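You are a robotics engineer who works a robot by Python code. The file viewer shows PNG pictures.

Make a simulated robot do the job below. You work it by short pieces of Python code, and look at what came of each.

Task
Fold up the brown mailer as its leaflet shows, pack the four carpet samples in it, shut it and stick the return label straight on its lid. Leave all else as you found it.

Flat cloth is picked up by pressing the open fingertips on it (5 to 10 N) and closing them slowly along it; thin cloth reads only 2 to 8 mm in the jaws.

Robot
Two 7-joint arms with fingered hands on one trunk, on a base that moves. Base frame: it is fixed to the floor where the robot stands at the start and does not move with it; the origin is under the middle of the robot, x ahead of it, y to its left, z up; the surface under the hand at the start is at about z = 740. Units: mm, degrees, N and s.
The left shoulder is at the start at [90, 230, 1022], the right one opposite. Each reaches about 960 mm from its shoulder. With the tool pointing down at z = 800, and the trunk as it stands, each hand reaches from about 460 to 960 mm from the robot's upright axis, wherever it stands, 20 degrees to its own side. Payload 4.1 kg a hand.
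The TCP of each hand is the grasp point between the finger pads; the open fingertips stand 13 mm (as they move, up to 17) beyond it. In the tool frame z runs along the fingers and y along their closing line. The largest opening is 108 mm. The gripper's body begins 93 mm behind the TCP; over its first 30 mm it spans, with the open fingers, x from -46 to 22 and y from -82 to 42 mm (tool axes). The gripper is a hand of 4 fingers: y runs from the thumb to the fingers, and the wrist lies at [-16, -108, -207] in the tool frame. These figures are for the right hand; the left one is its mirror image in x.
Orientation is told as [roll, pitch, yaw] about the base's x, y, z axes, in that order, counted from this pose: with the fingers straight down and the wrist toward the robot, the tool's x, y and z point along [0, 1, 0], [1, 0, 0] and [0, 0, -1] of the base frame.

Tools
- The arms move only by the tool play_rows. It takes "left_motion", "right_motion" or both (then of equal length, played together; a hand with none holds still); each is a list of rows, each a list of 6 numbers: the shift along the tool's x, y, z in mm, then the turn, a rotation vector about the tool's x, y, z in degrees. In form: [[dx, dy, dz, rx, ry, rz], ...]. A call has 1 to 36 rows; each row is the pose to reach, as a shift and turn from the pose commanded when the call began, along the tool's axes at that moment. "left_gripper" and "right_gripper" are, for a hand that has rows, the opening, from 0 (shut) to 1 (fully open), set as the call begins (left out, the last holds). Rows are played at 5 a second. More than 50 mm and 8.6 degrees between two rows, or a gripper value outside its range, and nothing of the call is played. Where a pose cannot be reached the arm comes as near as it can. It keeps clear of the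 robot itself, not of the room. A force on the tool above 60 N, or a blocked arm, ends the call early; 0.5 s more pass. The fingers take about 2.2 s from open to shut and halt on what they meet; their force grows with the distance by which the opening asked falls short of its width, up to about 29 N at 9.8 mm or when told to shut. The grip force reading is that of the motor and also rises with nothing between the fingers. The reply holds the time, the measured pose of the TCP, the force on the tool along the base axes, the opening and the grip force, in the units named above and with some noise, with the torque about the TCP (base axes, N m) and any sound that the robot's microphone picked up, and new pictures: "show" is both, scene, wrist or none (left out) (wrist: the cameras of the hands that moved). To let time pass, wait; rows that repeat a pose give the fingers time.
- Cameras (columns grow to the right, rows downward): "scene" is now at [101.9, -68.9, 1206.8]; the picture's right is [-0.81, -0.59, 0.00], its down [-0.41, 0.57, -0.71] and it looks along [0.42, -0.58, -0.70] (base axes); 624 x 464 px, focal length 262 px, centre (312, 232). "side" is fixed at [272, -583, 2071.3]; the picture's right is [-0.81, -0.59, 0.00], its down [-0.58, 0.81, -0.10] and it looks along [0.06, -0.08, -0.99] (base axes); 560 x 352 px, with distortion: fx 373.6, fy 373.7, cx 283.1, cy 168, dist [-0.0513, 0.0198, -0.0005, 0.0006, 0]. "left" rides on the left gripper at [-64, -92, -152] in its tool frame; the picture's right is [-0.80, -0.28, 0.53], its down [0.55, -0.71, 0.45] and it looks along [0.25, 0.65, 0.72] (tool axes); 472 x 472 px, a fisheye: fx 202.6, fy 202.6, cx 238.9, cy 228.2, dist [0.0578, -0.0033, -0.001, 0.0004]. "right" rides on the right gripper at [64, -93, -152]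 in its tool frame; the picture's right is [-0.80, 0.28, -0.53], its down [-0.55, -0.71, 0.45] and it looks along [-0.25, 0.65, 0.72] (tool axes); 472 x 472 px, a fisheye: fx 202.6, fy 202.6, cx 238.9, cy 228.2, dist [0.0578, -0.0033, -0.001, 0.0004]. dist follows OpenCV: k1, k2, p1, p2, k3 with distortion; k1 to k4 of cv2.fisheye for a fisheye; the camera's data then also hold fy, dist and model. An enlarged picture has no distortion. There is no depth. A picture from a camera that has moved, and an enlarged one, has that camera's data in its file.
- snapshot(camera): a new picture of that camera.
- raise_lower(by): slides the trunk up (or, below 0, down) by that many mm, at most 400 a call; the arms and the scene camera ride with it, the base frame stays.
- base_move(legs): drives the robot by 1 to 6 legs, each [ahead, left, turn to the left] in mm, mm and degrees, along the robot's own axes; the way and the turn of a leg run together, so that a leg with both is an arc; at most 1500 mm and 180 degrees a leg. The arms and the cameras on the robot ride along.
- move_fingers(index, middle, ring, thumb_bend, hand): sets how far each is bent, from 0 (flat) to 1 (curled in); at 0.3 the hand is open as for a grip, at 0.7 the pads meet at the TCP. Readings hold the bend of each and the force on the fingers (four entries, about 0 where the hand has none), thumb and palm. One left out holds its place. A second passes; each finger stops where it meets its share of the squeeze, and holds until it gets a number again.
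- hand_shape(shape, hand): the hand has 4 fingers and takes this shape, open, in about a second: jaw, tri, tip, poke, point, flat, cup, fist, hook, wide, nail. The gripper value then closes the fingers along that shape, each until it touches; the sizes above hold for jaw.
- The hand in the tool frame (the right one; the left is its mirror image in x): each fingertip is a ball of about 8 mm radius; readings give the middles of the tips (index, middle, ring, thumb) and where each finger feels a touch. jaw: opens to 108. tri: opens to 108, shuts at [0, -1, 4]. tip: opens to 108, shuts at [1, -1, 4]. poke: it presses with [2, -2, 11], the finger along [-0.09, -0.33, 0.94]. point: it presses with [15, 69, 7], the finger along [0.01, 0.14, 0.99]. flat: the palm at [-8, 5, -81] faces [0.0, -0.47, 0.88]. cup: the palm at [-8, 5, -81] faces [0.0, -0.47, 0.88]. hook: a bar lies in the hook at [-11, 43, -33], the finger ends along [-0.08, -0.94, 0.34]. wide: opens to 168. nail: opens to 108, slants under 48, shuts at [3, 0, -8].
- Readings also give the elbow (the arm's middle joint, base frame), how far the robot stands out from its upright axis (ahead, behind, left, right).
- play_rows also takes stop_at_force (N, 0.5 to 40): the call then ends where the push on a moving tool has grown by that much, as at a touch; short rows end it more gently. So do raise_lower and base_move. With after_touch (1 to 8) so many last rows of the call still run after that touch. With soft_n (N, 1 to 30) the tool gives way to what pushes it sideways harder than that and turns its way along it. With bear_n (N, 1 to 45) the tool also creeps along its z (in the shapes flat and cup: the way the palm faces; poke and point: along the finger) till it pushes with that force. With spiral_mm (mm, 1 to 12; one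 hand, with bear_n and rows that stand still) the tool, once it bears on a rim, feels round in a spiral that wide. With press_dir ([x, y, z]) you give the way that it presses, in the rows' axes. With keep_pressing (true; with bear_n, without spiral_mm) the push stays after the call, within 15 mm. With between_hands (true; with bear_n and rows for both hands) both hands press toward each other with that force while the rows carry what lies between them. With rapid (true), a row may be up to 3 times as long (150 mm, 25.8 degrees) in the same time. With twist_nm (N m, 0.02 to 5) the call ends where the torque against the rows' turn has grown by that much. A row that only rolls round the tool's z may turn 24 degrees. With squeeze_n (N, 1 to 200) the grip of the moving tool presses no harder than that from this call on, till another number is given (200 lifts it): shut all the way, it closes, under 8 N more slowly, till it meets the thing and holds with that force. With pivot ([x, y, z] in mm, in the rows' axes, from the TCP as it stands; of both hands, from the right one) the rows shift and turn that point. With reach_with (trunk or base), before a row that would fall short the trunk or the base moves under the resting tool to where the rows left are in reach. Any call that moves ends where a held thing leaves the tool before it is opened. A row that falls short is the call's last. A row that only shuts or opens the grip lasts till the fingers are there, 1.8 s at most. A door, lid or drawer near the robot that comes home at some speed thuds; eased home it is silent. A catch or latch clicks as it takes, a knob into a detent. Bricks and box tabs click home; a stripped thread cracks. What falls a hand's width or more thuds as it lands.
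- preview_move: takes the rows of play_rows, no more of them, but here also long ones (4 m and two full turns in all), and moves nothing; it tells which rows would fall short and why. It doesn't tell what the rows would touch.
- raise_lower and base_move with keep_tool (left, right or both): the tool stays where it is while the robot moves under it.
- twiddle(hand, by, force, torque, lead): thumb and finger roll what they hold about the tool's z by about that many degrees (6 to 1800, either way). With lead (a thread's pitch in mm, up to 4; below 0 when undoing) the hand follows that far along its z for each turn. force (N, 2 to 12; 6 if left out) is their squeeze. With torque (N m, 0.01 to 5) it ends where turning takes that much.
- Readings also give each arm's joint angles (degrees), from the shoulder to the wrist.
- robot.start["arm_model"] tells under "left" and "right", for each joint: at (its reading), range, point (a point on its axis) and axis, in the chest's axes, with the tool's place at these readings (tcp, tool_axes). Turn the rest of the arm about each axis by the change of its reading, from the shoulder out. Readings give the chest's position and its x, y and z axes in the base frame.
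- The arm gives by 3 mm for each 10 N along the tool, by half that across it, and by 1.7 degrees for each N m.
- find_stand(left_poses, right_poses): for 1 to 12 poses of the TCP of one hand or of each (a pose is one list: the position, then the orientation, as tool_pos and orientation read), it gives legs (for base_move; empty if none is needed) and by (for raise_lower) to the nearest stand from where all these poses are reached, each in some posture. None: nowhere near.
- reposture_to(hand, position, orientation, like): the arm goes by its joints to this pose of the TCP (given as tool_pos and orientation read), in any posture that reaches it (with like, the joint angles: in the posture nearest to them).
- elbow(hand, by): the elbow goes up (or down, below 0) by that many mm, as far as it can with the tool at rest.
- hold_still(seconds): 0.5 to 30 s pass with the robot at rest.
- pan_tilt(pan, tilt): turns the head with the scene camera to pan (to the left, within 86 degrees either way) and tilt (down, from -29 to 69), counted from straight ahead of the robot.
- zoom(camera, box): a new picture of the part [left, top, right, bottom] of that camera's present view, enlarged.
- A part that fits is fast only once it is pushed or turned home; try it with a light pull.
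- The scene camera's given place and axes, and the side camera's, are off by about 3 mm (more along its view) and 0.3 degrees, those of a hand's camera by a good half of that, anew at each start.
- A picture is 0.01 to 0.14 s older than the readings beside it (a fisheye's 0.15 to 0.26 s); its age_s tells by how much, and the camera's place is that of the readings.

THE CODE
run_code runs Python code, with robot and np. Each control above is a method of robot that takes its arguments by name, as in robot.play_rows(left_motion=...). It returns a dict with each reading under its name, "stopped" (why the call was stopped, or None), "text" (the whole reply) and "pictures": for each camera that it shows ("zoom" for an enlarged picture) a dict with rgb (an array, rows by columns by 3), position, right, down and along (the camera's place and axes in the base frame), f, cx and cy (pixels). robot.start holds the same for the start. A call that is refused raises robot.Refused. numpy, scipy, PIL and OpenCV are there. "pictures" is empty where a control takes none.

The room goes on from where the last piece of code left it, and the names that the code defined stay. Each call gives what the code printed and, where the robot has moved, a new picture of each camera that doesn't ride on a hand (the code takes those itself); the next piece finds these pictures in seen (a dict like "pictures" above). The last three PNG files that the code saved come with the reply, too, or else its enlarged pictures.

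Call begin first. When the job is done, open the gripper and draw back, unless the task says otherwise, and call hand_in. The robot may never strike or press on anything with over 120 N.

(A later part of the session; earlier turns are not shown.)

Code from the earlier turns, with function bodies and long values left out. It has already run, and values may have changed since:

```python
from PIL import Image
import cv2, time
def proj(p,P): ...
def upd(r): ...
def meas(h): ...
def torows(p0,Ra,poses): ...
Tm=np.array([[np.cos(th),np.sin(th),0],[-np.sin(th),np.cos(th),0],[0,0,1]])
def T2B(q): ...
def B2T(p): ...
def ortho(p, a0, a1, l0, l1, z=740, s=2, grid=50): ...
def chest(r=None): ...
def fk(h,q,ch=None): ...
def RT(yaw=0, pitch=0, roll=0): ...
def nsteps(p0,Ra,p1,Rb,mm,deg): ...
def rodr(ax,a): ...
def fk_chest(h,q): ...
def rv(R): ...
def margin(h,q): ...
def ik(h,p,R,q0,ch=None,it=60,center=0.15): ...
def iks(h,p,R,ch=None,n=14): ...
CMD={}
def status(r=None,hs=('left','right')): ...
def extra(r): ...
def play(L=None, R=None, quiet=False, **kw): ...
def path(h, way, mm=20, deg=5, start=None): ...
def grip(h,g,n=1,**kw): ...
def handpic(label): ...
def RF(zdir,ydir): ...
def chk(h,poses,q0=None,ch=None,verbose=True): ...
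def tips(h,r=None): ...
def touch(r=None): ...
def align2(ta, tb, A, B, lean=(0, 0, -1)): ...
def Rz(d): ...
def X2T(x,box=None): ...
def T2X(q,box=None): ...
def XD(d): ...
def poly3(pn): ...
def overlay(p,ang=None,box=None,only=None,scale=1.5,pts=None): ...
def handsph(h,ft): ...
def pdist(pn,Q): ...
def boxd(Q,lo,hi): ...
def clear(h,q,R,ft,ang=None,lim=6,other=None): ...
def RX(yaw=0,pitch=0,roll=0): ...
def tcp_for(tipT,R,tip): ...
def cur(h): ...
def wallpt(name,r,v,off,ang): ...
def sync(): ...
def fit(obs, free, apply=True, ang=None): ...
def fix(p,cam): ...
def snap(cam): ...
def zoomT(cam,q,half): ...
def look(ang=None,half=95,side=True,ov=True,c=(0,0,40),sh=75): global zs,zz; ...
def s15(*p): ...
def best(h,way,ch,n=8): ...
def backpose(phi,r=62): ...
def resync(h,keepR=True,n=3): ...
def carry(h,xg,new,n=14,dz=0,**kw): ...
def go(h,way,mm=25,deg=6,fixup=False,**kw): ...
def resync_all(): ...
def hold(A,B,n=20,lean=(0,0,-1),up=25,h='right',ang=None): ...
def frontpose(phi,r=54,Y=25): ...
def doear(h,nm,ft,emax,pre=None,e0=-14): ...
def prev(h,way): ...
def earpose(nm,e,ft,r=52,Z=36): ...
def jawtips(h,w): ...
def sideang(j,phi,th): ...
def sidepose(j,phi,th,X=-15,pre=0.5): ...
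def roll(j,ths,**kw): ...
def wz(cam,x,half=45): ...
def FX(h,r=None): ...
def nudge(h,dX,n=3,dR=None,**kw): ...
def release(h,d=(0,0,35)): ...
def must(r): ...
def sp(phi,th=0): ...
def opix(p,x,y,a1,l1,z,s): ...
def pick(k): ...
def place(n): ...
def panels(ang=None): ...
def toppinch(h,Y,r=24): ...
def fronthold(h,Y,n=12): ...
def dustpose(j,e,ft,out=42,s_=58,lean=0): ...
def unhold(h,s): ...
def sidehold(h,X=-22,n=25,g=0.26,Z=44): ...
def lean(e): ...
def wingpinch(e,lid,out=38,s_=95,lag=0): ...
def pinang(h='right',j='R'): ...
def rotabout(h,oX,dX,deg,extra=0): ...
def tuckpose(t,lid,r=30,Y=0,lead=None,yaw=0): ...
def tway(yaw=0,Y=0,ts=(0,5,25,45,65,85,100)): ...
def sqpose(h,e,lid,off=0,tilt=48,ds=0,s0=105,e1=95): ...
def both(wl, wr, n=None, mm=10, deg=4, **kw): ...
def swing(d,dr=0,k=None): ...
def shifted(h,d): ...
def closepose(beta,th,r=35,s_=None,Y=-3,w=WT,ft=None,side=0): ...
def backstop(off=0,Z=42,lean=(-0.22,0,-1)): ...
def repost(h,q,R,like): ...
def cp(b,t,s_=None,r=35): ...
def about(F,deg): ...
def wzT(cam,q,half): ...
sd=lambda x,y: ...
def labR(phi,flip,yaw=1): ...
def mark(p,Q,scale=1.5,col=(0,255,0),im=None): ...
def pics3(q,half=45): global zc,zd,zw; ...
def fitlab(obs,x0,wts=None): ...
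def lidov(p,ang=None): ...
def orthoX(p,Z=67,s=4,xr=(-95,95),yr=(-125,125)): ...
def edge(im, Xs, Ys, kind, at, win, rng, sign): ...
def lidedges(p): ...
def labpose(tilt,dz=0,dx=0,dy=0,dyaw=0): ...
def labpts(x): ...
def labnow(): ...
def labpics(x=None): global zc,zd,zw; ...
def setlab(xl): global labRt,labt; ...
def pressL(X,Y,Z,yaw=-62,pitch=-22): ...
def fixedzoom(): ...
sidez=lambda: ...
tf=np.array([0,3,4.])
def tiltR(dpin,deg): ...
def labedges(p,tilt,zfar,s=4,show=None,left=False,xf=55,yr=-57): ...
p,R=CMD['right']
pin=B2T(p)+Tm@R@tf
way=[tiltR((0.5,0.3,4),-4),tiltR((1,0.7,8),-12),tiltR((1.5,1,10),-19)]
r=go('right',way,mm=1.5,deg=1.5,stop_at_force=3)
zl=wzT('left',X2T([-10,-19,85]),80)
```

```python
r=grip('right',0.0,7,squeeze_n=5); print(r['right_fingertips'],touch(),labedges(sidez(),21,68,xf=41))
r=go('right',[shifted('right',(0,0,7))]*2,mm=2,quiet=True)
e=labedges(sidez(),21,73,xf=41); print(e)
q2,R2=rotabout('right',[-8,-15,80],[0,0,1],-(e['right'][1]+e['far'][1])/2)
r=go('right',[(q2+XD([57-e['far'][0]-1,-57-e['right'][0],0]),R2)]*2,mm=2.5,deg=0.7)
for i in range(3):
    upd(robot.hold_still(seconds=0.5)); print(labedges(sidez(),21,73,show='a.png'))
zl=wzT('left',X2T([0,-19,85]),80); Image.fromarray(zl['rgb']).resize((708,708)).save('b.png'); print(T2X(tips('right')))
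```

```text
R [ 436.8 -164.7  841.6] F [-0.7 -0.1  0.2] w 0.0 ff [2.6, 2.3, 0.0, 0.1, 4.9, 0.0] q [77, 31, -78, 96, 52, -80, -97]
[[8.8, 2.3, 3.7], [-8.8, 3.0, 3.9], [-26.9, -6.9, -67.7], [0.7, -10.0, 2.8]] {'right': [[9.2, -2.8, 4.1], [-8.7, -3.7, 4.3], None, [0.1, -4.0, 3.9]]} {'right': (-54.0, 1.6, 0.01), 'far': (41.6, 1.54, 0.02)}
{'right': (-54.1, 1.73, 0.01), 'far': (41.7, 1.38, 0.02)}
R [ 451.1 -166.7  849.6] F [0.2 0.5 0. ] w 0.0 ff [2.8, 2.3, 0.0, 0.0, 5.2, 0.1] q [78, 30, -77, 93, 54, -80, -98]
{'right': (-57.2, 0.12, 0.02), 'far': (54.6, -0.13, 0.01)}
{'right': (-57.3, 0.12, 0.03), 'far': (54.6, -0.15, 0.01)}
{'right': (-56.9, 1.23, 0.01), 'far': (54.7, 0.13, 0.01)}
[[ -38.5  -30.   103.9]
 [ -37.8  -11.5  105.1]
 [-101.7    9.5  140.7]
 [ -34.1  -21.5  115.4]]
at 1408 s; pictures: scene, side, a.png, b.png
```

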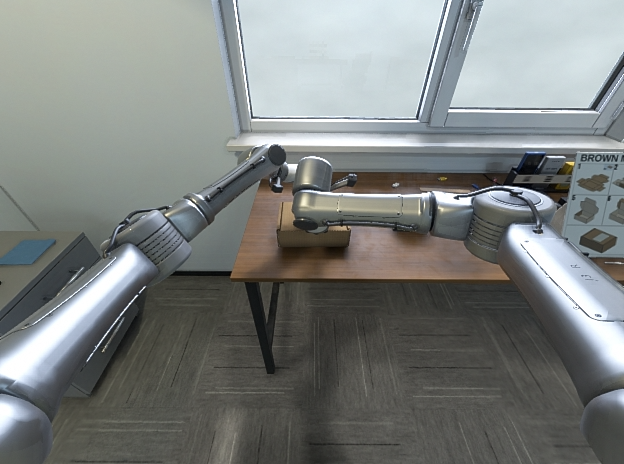

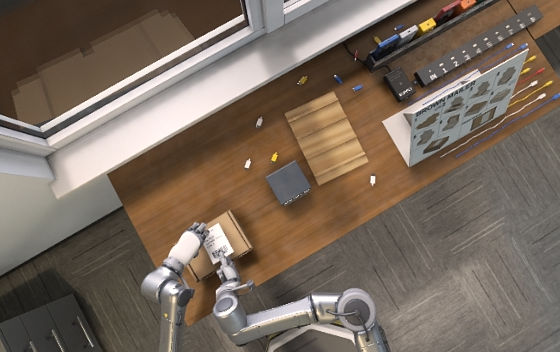

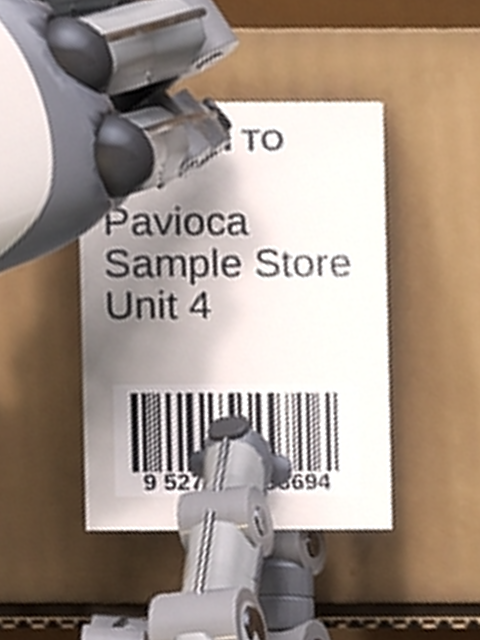

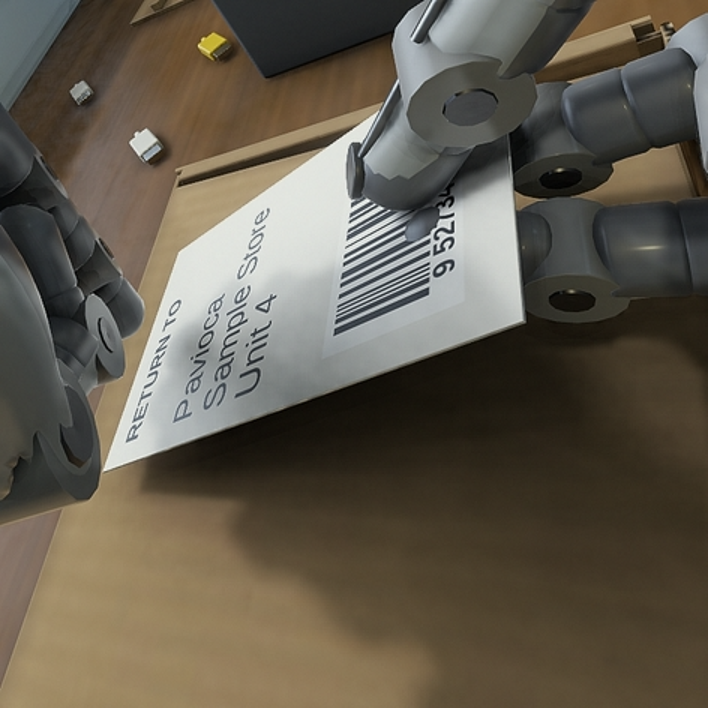

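```python
r=go('right',[shifted('right',(2,0,-8))]*2,mm=1.5,stop_at_force=3); print(labedges(sidez(),21,68),T2X(tips('right'))[:2])
r=upd(robot.move_fingers(thumb_bend=0.62,hand='right')); print(r['stopped'],r['right_fingertips'],r['right_bend'])
upd(robot.hold_still(seconds=0.5))
print(labedges(sidez(),21,68,show='a.png'))
zl=wzT('left',X2T([0,-19,85]),80); Image.fromarray(zl['rgb']).resize((708,708)).save('b.png')
```

```text
R [ 455.5 -166.9  842.4] F [-0.7  0.2 -0.6] w 0.0 ff [2.4, 2.5, 0.0, 0.0, 4.9, 0.0] q [78, 30, -78, 92, 53, -79, -98]
{'right': (-57.1, 1.76, 0.01), 'far': (59.3, 0.31, 0.0)} [[-34.2 -30.5  96.8]
 [-33.5 -12.   98. ]]
None [[8.3, -1.2, 2.9], [-10.2, 2.7, 5.0], [-26.3, -4.5, -70.0], [-0.8, -21.6, 2.6]] [0.71, 0.71, 1.0, 0.61]
{'right': (-56.5, -2.03, 0.02), 'far': (58.0, -1.74, 0.01)}
at 1411 s; pictures: scene, side, a.png, b.png
```

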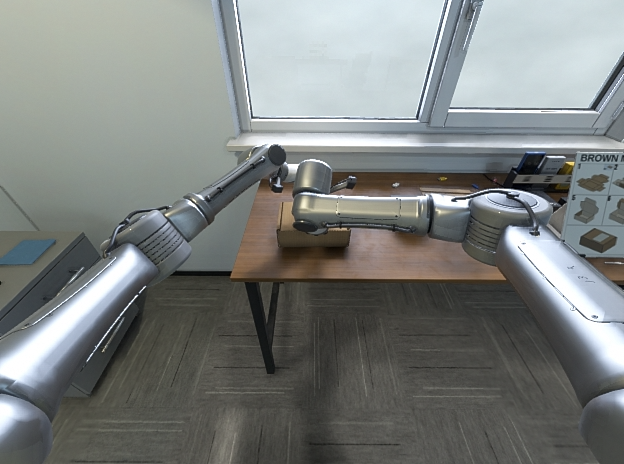

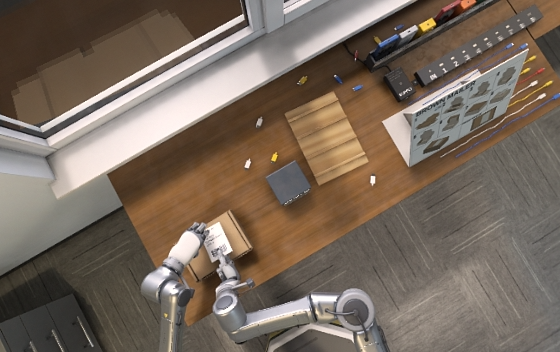

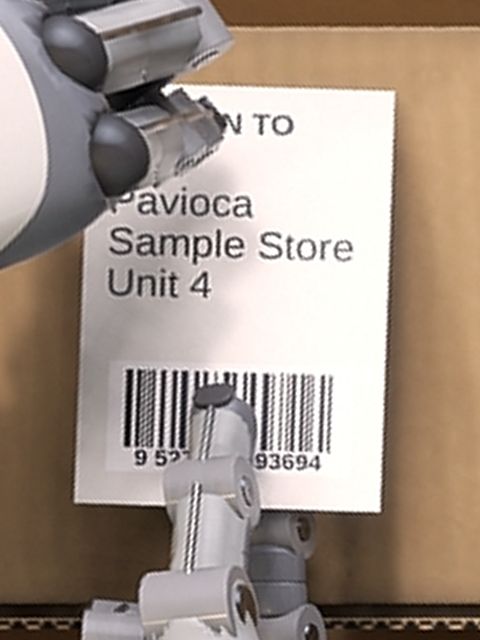

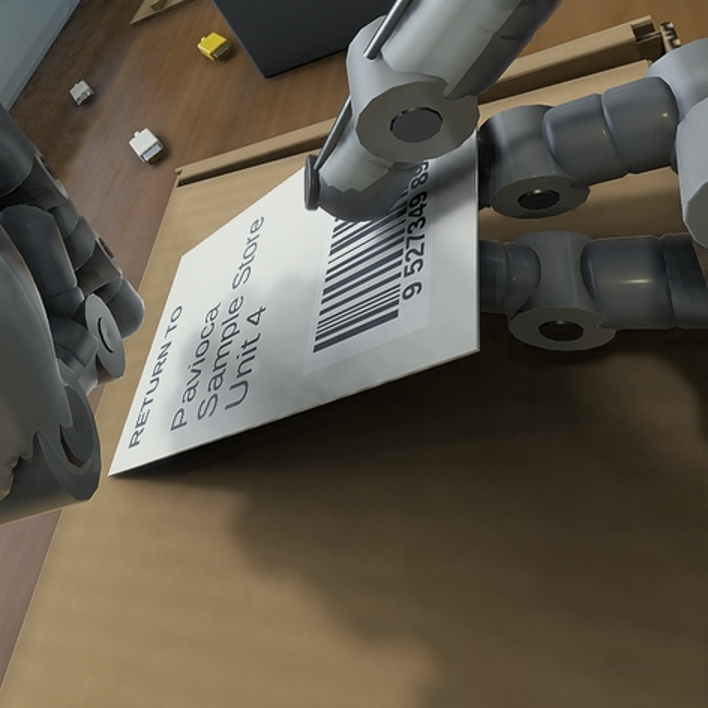

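```python
r=go('right',[shifted('right',(0,-3,0))]*2,mm=0.7,quiet=True); print(labedges(sidez(),22,68,show='a.png'),T2X(tips('right'))[:2])
p,R=CMD['right']; pin=B2T(p)+Tm@R@tf
way=[tiltR((-2,0,-1),8),tiltR((-5,0,-7),16),tiltR((-8,0,-12),20)]
r=go('right',way,mm=1.5,deg=1.5,stop_at_force=3); print(T2X(tips('right'))[:2])
print(labedges(sidez(),15,68,show='c.png'))
zl=wzT('left',X2T([0,-19,85]),80); Image.fromarray(zl['rgb']).resize((708,708)).save('b.png')
```

```text
{'right': (-58.7, -0.04, 0.02), 'far': (58.7, 0.05, 0.01)} [[-34.7 -32.4 100.4]
 [-33.5 -14.   95.5]]
R [ 448.  -169.7  830.1] F [-0.6  0.3  0.5] w 7.2 ff [0.9, 0.1, 0.0, 0.0, 1.3, 0.0] q [82, 25, -72, 77, 76, -87, -113]
[[-42.5 -31.6  86.9]
 [-42.7 -13.8  83. ]]
{'right': (-58.9, 1.48, 0.01), 'far': (60.9, 1.5, 0.01)}
at 1416 s; pictures: scene, side, a.png, c.png, b.png
```

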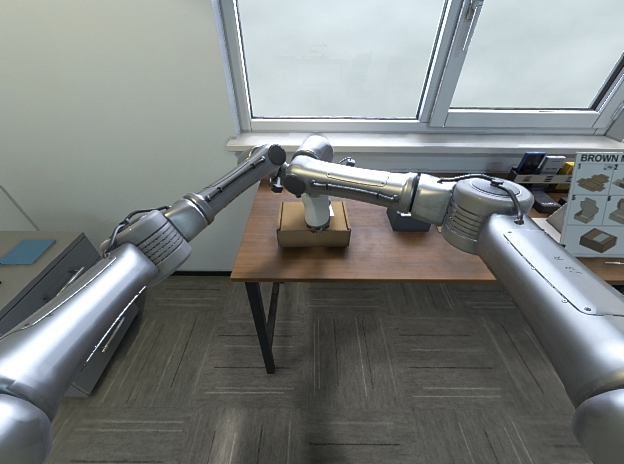

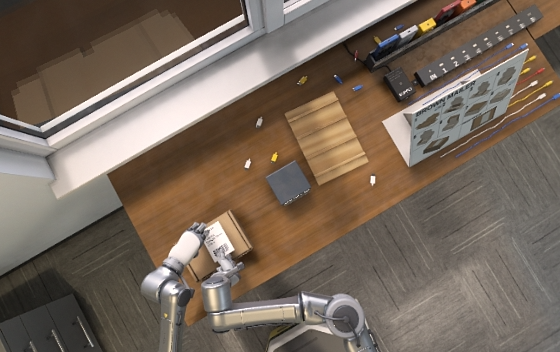

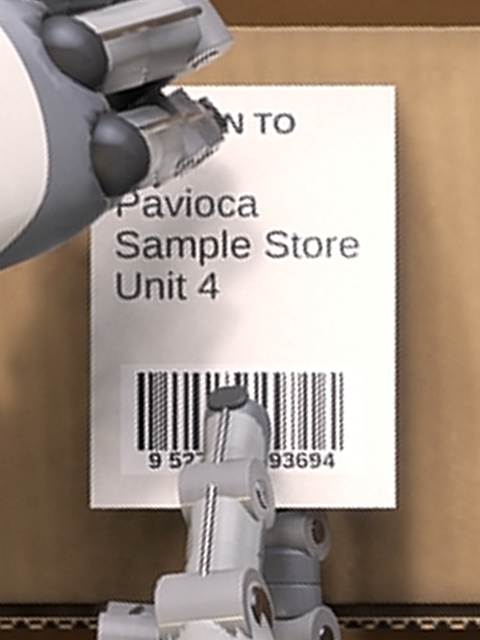

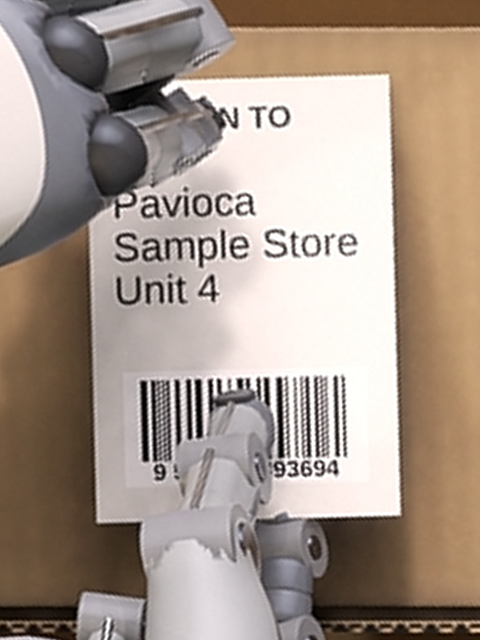

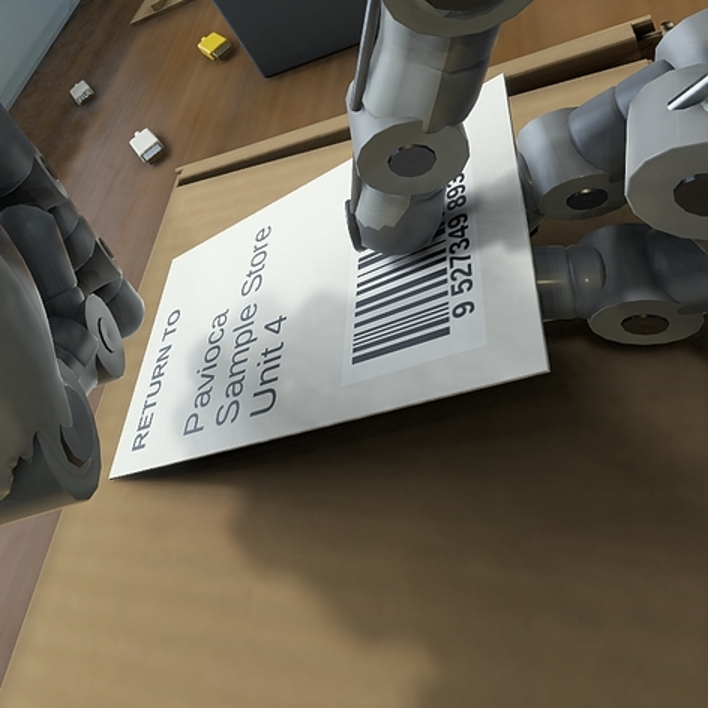

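```python
r=upd(robot.move_fingers(thumb_bend=0.52,index=0.69,middle=0.70,hand='right')); print(r['stopped'],r['right_fingertips'],r['right_bend'],T2X(tips('right'))[:2])
e=labedges(sidez(),13,68); print(e)
yaw=(e['right'][1]+e['far'][1])/2
r=go('right',[shifted('right',(-3,np.radians(yaw)*102,0))]*2,mm=0.7,quiet=True); print(labedges(sidez(),13,68,show='a.png'),T2X(tips('right'))[:2])
zl=wzT('left',X2T([0,-19,85]),80); Image.fromarray(zl['rgb']).resize((708,708)).save('b.png')
```

```text
None [[8.1, 2.6, 3.6], [-9.9, 7.5, 3.8], [-26.3, -4.5, -70.0], [-3.0, -34.3, 3.9]] [0.7, 0.7, 1.0, 0.55] [[-44.4 -31.8  84.5]
 [-47.  -13.8  80.2]]
{'right': (-58.3, 1.62, 0.01), 'far': (62.7, 1.63, 0.02)}
{'right': (-59.2, 2.63, 0.01), 'far': (64.0, 1.96, 0.01)} [[-50.7 -31.6  77.5]
 [-50.9 -12.5  79.1]]
at 1419 s; pictures: scene, side, a.png, b.png
```

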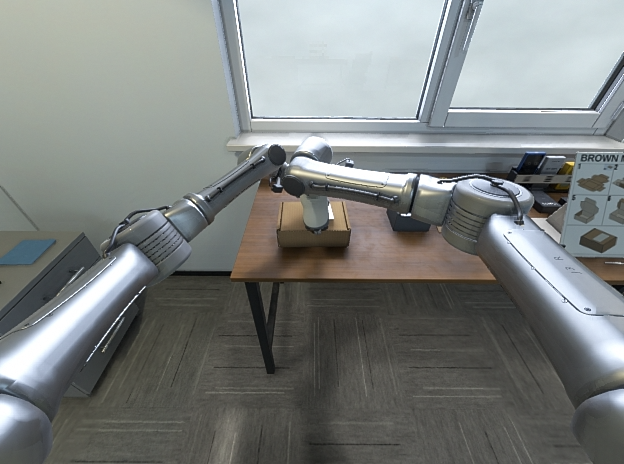

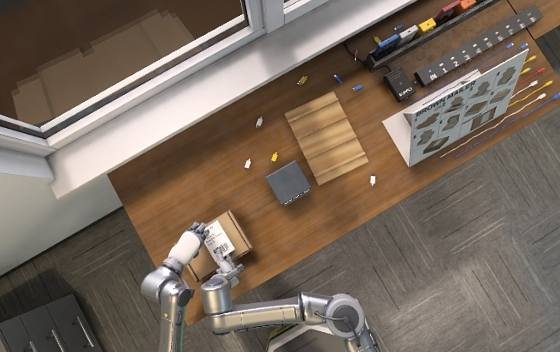

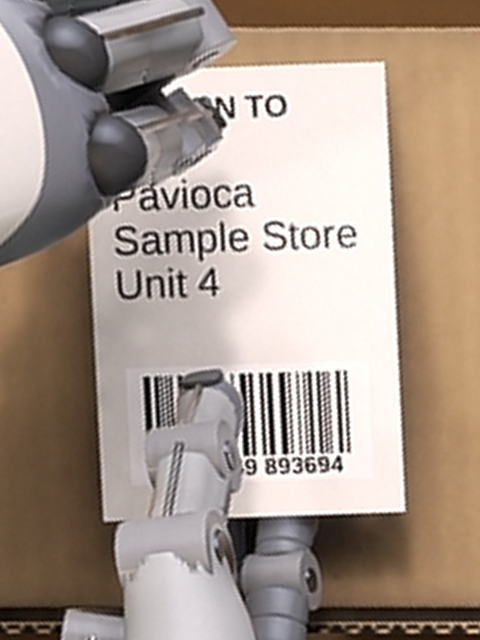

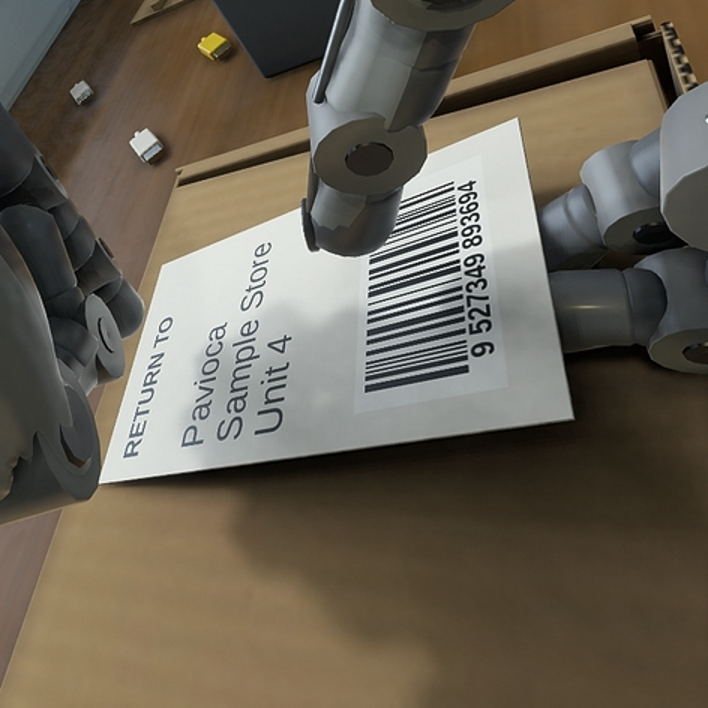

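```python
resync('left',n=1)
t=T2X(tips('left'))[0]; print(t)
r=go('left',[shifted('left',np.array([48,-18,86])-t)]*2,mm=5,quiet=True); t=T2X(tips('left'))[0]; print(t)
print(labedges(sidez(),9,68,show='a.png',xf=63))
zw=wzT('right',X2T([0,-30,75]),60); Image.fromarray(zw['rgb']).resize((708,708)).save('c.png'); print(T2X(tips('right'))[:2])
```

```text
[ 47.7 -14.7  99.5]
[ 46.5 -17.7  86.8]
{'right': (-58.7, 1.91, 0.01), 'far': (63.8, 1.67, 0.01)}
[[-54.2 -32.2  73.8]
 [-50.9 -12.5  79.2]]
at 1421 s; pictures: scene, side, a.png, c.png
```

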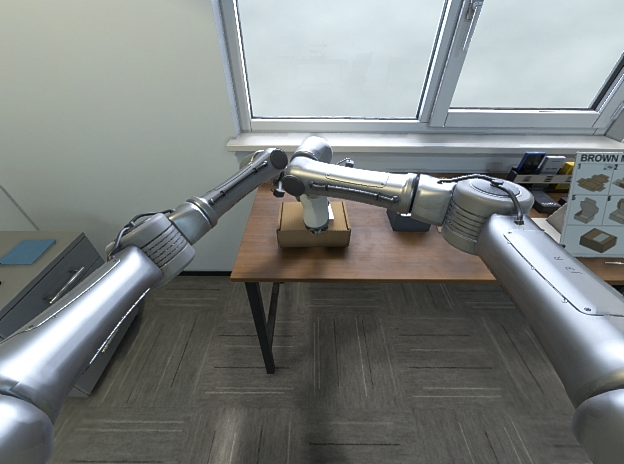

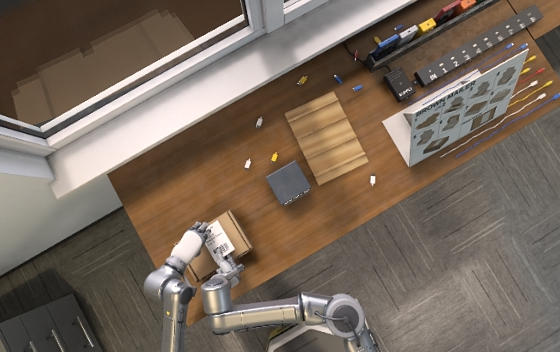

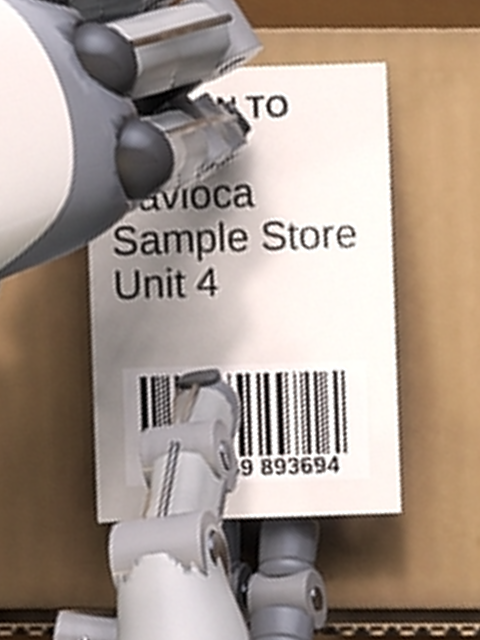

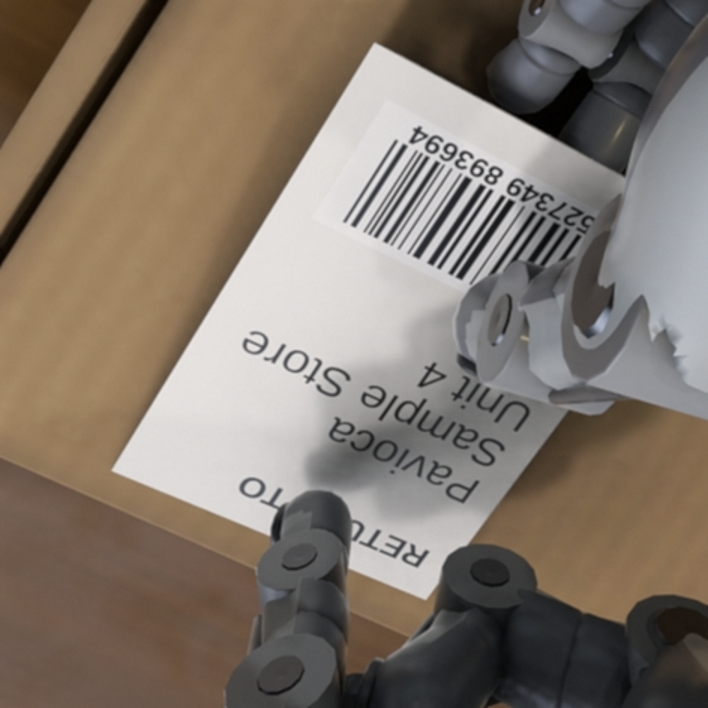

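```python
r=go('left',[shifted('left',(0,0,-6))],mm=3,quiet=True)
r=play(L=[CMD['left']]*4,bear_n=1); print(T2X(tips('left'))[0],labedges(sidez(),9,68,xf=63))
r=go('left',[shifted('left',(-5,-1.5,0))],mm=1.5,bear_n=1); print(T2X(tips('left'))[0],labedges(sidez(),9,68,xf=60,show='a.png'))
zw=wzT('right',X2T([0,-30,75]),60); Image.fromarray(zw['rgb']).resize((708,708)).save('c.png'); print(T2X(tips('right'))[:2])
```

```text
L [ 540.1 -156.4  824. ] F [ 1.1 -0.4  1. ] w 0.0 ff [0.9, 0.1, 0.1, 0.1, 0.1, 0.0] q [70, 20, -43, 50, 89, -46, -37]
[ 45.5 -16.3  79.8] {'right': (-58.4, 1.93, 0.01), 'far': (63.3, 1.72, 0.02)}
L [ 536.4 -157.   822.9] F [ 0.5 -1.3  1.6] w 0.0 ff [1.6, 0.1, 0.0, 0.1, 0.1, 0.1] q [69, 21, -44, 53, 88, -45, -35]
[ 43.8 -18.8  78.3] {'right': (-60.0, 1.54, 0.01), 'far': (59.7, 1.62, 0.02)}
[[-53.8 -33.2  73.9]
 [-50.3 -12.1  77.3]]
at 1424 s; pictures: scene, side, a.png, c.png
```

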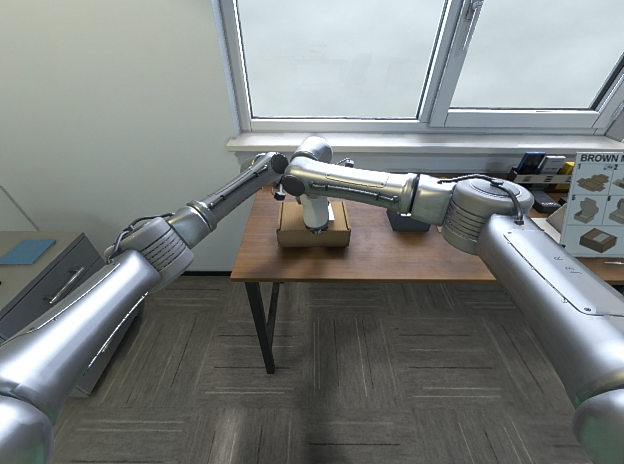

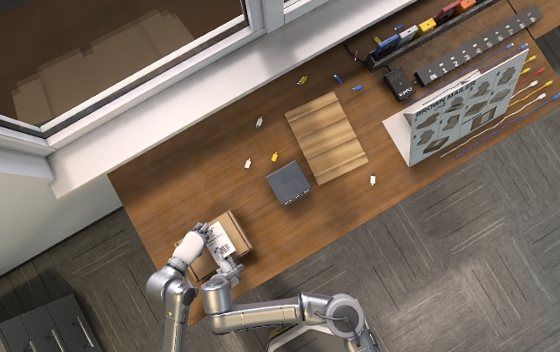

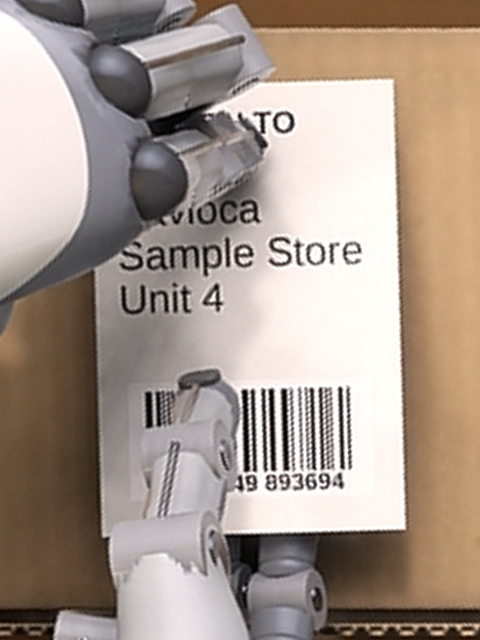

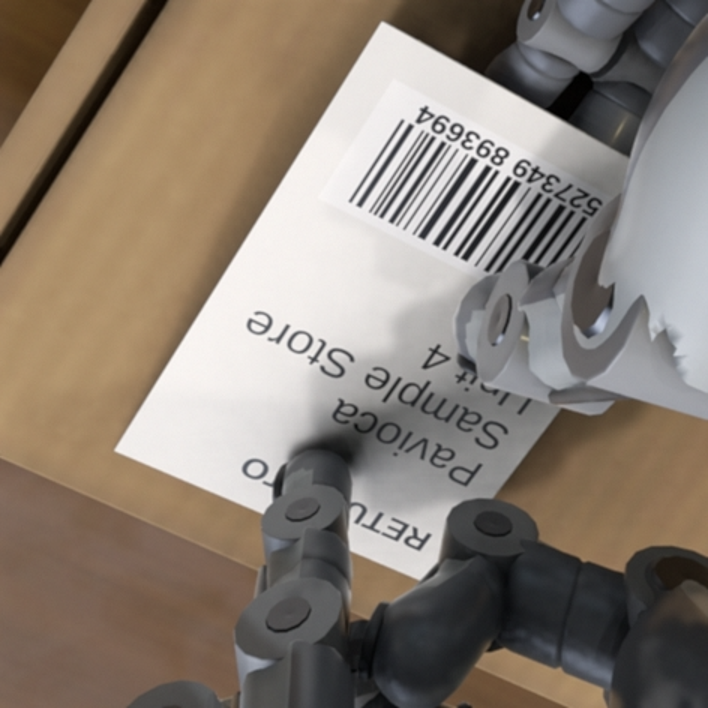

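```python
r=go('left',[shifted('left',(-2,1.5,0))],mm=1.5,bear_n=1,quiet=True); print(T2X(tips('left'))[0],labedges(sidez(),9,68,xf=58))
r=go('left',[shifted('left',(0,0,6))],mm=6,quiet=True); e=labedges(sidez(),9,68,xf=58); print(T2X(tips('left'))[0],e)
for i in range(3):
    yaw=(e['right'][1]+e['far'][1])/2
    if abs(yaw)<0.3: break
    r=go('right',[shifted('right',(0,np.radians(yaw)*105,1.5 if i==0 else 0))]*2,mm=0.8,quiet=True); e=labedges(sidez(),9,68,show='a.png',xf=58); print(e,T2X(tips('right'))[:2])
zw=wzT('right',X2T([0,-30,75]),60); Image.fromarray(zw['rgb']).resize((708,708)).save('c.png')
```

```text
[ 39.7 -17.7  79.7] {'right': (-58.2, 1.41, 0.01), 'far': (57.8, 1.53, 0.02)}
[ 38.2 -15.   85.1] {'right': (-56.9, 1.66, 0.01), 'far': (56.6, 1.7, 0.02)}
{'right': (-54.7, -0.3, 0.01), 'far': (56.3, -0.03, 0.01)} [[-52.3 -26.2  77.8]
 [-49.7  -7.3  81.9]]
at 1427 s; pictures: scene, side, a.png, c.png
```

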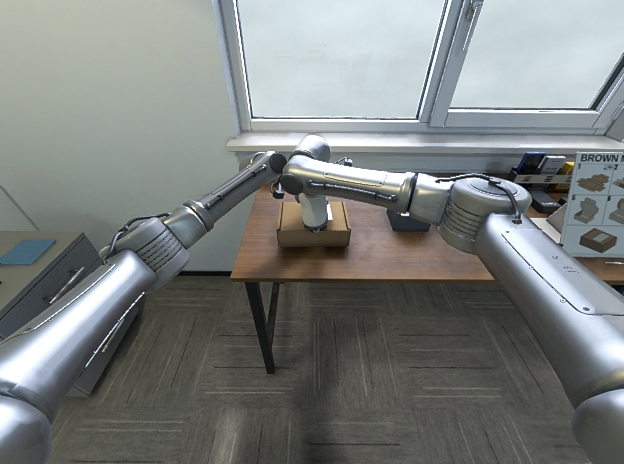

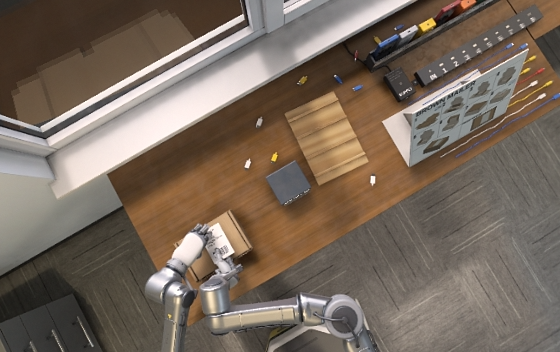

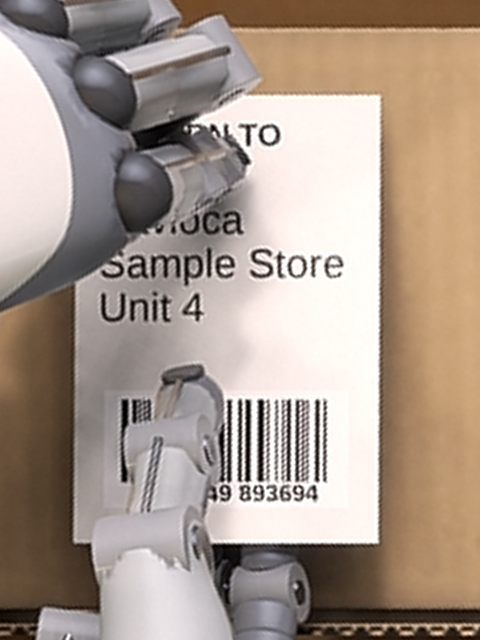

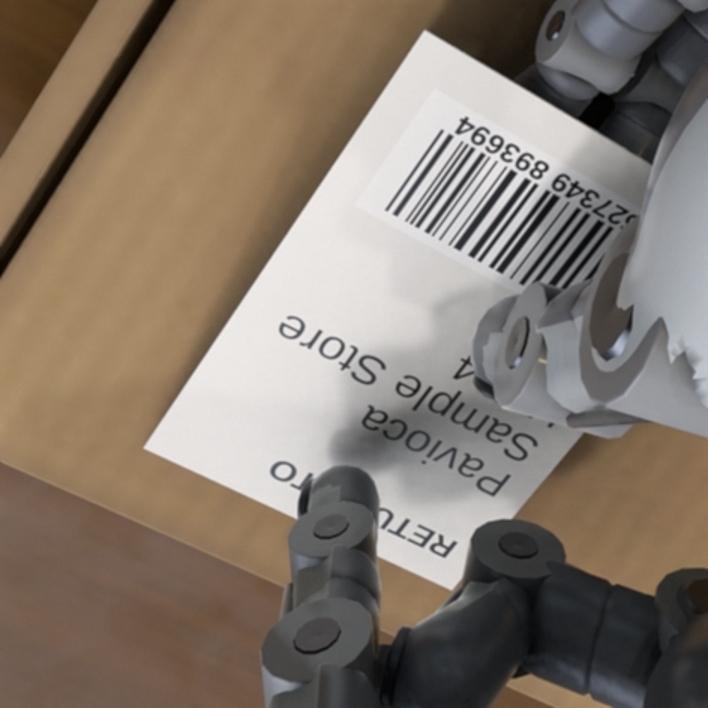

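```python
r=go('left',[shifted('left',(1,-1.5,-4))],mm=4,quiet=True)
r=play(L=[CMD['left']]*3,bear_n=1.2,keep_pressing=True); print(T2X(tips('left'))[0],labedges(sidez(),10,68,xf=56))
r=go('right',[shifted('right',(-8,0,0)),shifted('right',(-24,0,2))],mm=8); print(T2X(tips('right'))[:2])
print(labedges(sidez(),0,67.5,xf=56,show='a.png')); status()
zw=wzT('right',X2T([0,-30,70]),60); Image.fromarray(zw['rgb']).resize((708,708)).save('c.png')
zl=wzT('left',X2T([-10,-19,70]),80); Image.fromarray(zl['rgb']).resize((708,708)).save('b.png')
```

```text
L [ 534.  -157.3  824.3] F [-0.1  0.4  0.6] w 0.0 ff [0.2, 0.0, 0.0, 0.1, 0.0, 0.0] q [68, 21, -44, 54, 88, -45, -34]
[ 39.8 -18.8  80.8] {'right': (-55.0, -0.03, 0.01), 'far': (56.4, 0.1, 0.01)}
R [ 421.9 -164.   834.4] F [ 1.1  0.4 -0.3] w 32.7 ff [0.0, 0.1, 0.0, 0.0, 0.0, 0.0] q [82, 27, -73, 84, 76, -87, -107]
[[-75.1 -26.4  80.9]
 [-72.9  -7.   84.4]]
{'right': (-54.3, -0.66, 0.01), 'far': (57.9, -0.93, 0.01)}
L [ 534.  -159.   822.6] F [ 0.2 -1.  -0.2] w 0.0 ff [0.0, 0.0, 0.0, 0.0, 0.0, 0.0] q [68, 21, -44, 54, 88, -45, -34]
R [ 421.9 -164.   834.4] F [ 1.1  0.4 -0.3] w 32.7 ff [0.0, 0.1, 0.0, 0.0, 0.0, 0.0] q [82, 27, -73, 84, 76, -87, -107]
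at 1430 s; pictures: scene, side, a.png, c.png, b.png
```

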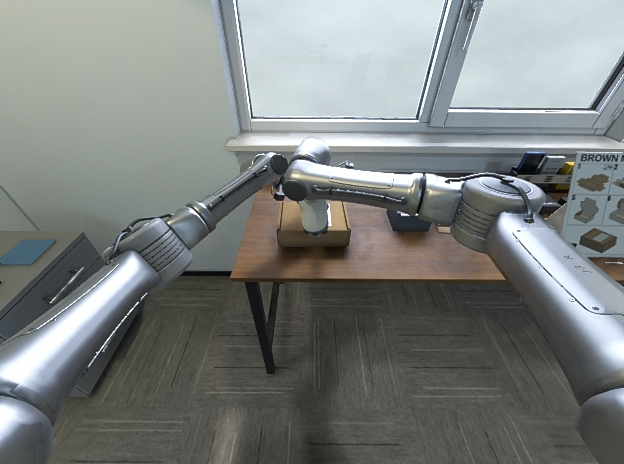

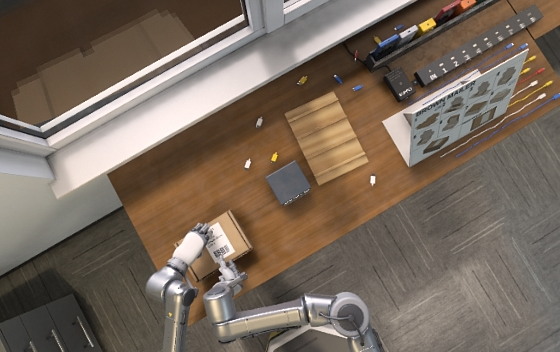

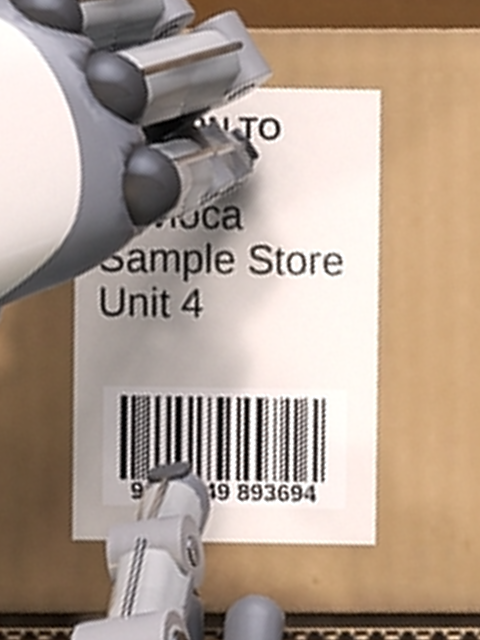

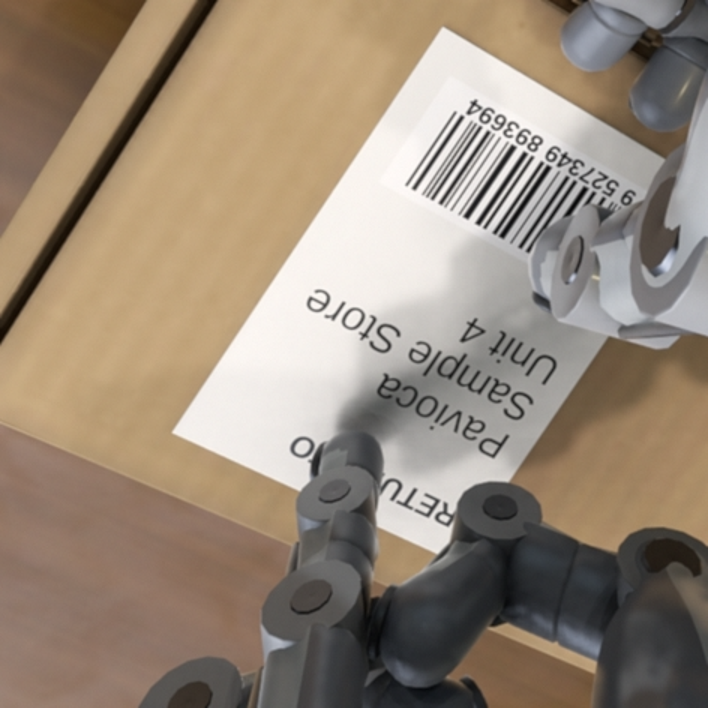

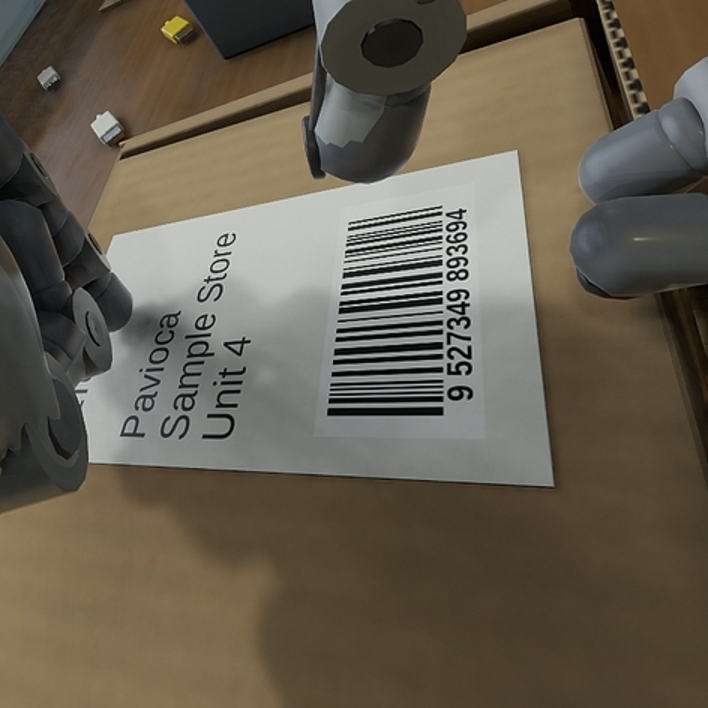

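```python
CMD['left']=meas('left'); r=go('left',[shifted('left',(0,0,14))],mm=7,quiet=True); resync('left',n=1)
must(go('right',[shifted('right',(-25,0,25)),shifted('right',(-70,-120,90))],quiet=True))
def tipto(X,Y,Z,mm=12,**kw):
    t=T2X(tips('left'))[0]; off=T2X(B2T(meas('left')[0]))-t
    return go('left',[(X2T(np.array([X,Y,Z])+off),None)],mm=mm,quiet=True,**kw)
tipto(-22,-16,88); resync('left',n=2); tipto(-22,-16,78,mm=4); print(T2X(tips('left'))[0])
r=play(L=[CMD['left']]*8,bear_n=1); print(T2X(tips('left'))[0],labedges(sidez(),0,67.5,xf=56))
r=go('left',[shifted('left',(-0.5,-3,0))],mm=1,bear_n=1); print(T2X(tips('left'))[0],labedges(sidez(),0,67.5,xf=56,show='a.png'))
```

```text
[-20.4 -17.9  77.3]
L [ 472.9 -159.7  819.2] F [-1.2 -0.1  0. ] w 0.0 ff [0.2, 0.1, 0.0, 0.0, 0.1, 0.1] q [61, 28, -48, 77, 76, -42, -15]
[-21.4 -17.6  75.6] {'right': (-54.4, -0.66, 0.01), 'far': (58.0, -0.98, 0.01)}
L [ 473.6 -162.8  818.3] F [0.1 0.3 1.1] w 0.0 ff [0.7, 0.0, 0.1, 0.0, 0.0, 0.0] q [61, 28, -48, 77, 76, -42, -15]
[-20.4 -19.8  74.4] {'right': (-55.0, -0.61, 0.01), 'far': (57.6, 8.05, 3.15)}
at 1441 s; pictures: scene, side, a.png
```

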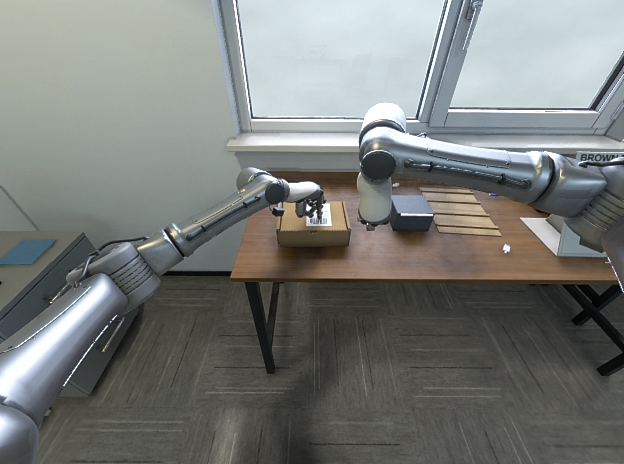

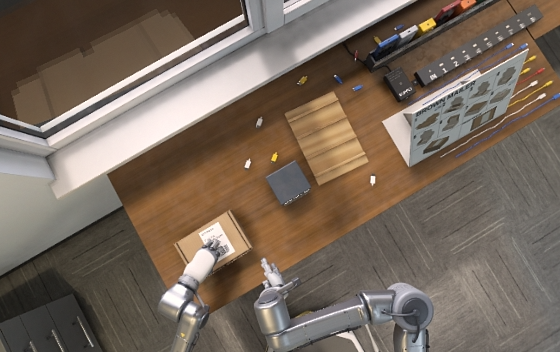

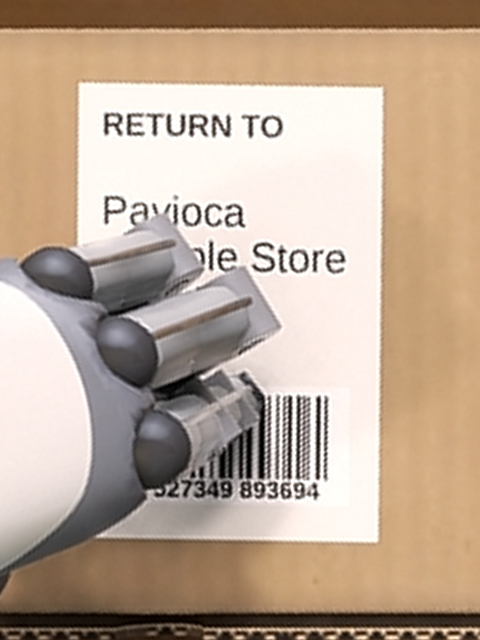

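```python
def dab(X,Y,n=12,rows=14):
    tipto(X,Y,86); resync('left',n=1); tipto(X,Y,77,mm=5)
    r=play(L=[CMD['left']]*rows,bear_n=n,quiet=True); print((X,Y),'tip',T2X(tips('left'))[0],'F',FX('left'),r['stopped'],[l for l in r['text'].split('\n') if 'sound' in l.lower() or 'heard' in l.lower()])
    CMD['left']=meas('left'); go('left',[shifted('left',(0,0,22))],mm=8,quiet=True); resync('left',n=1)
CMD['left']=meas('left'); go('left',[shifted('left',(0,0,14))],mm=7,quiet=True); resync('left',n=1)
dab(1,-17)
print(labedges(sidez(),0,67.5,xf=56,show='a.png'))
zl=wzT('left',X2T([-10,-19,70]),90); Image.fromarray(zl['rgb']).resize((708,708)).save('b.png')
```

```text
(1, -17) tip [  1.3 -18.   74. ] F [-1.7  0.6 10.9] None []
  !! off target left [ 0.9 -2.  -5.8]
{'right': (-55.0, -0.64, 0.01), 'far': (57.7, 7.99, 3.15)}
at 1450 s; pictures: scene, side, a.png, b.png
```

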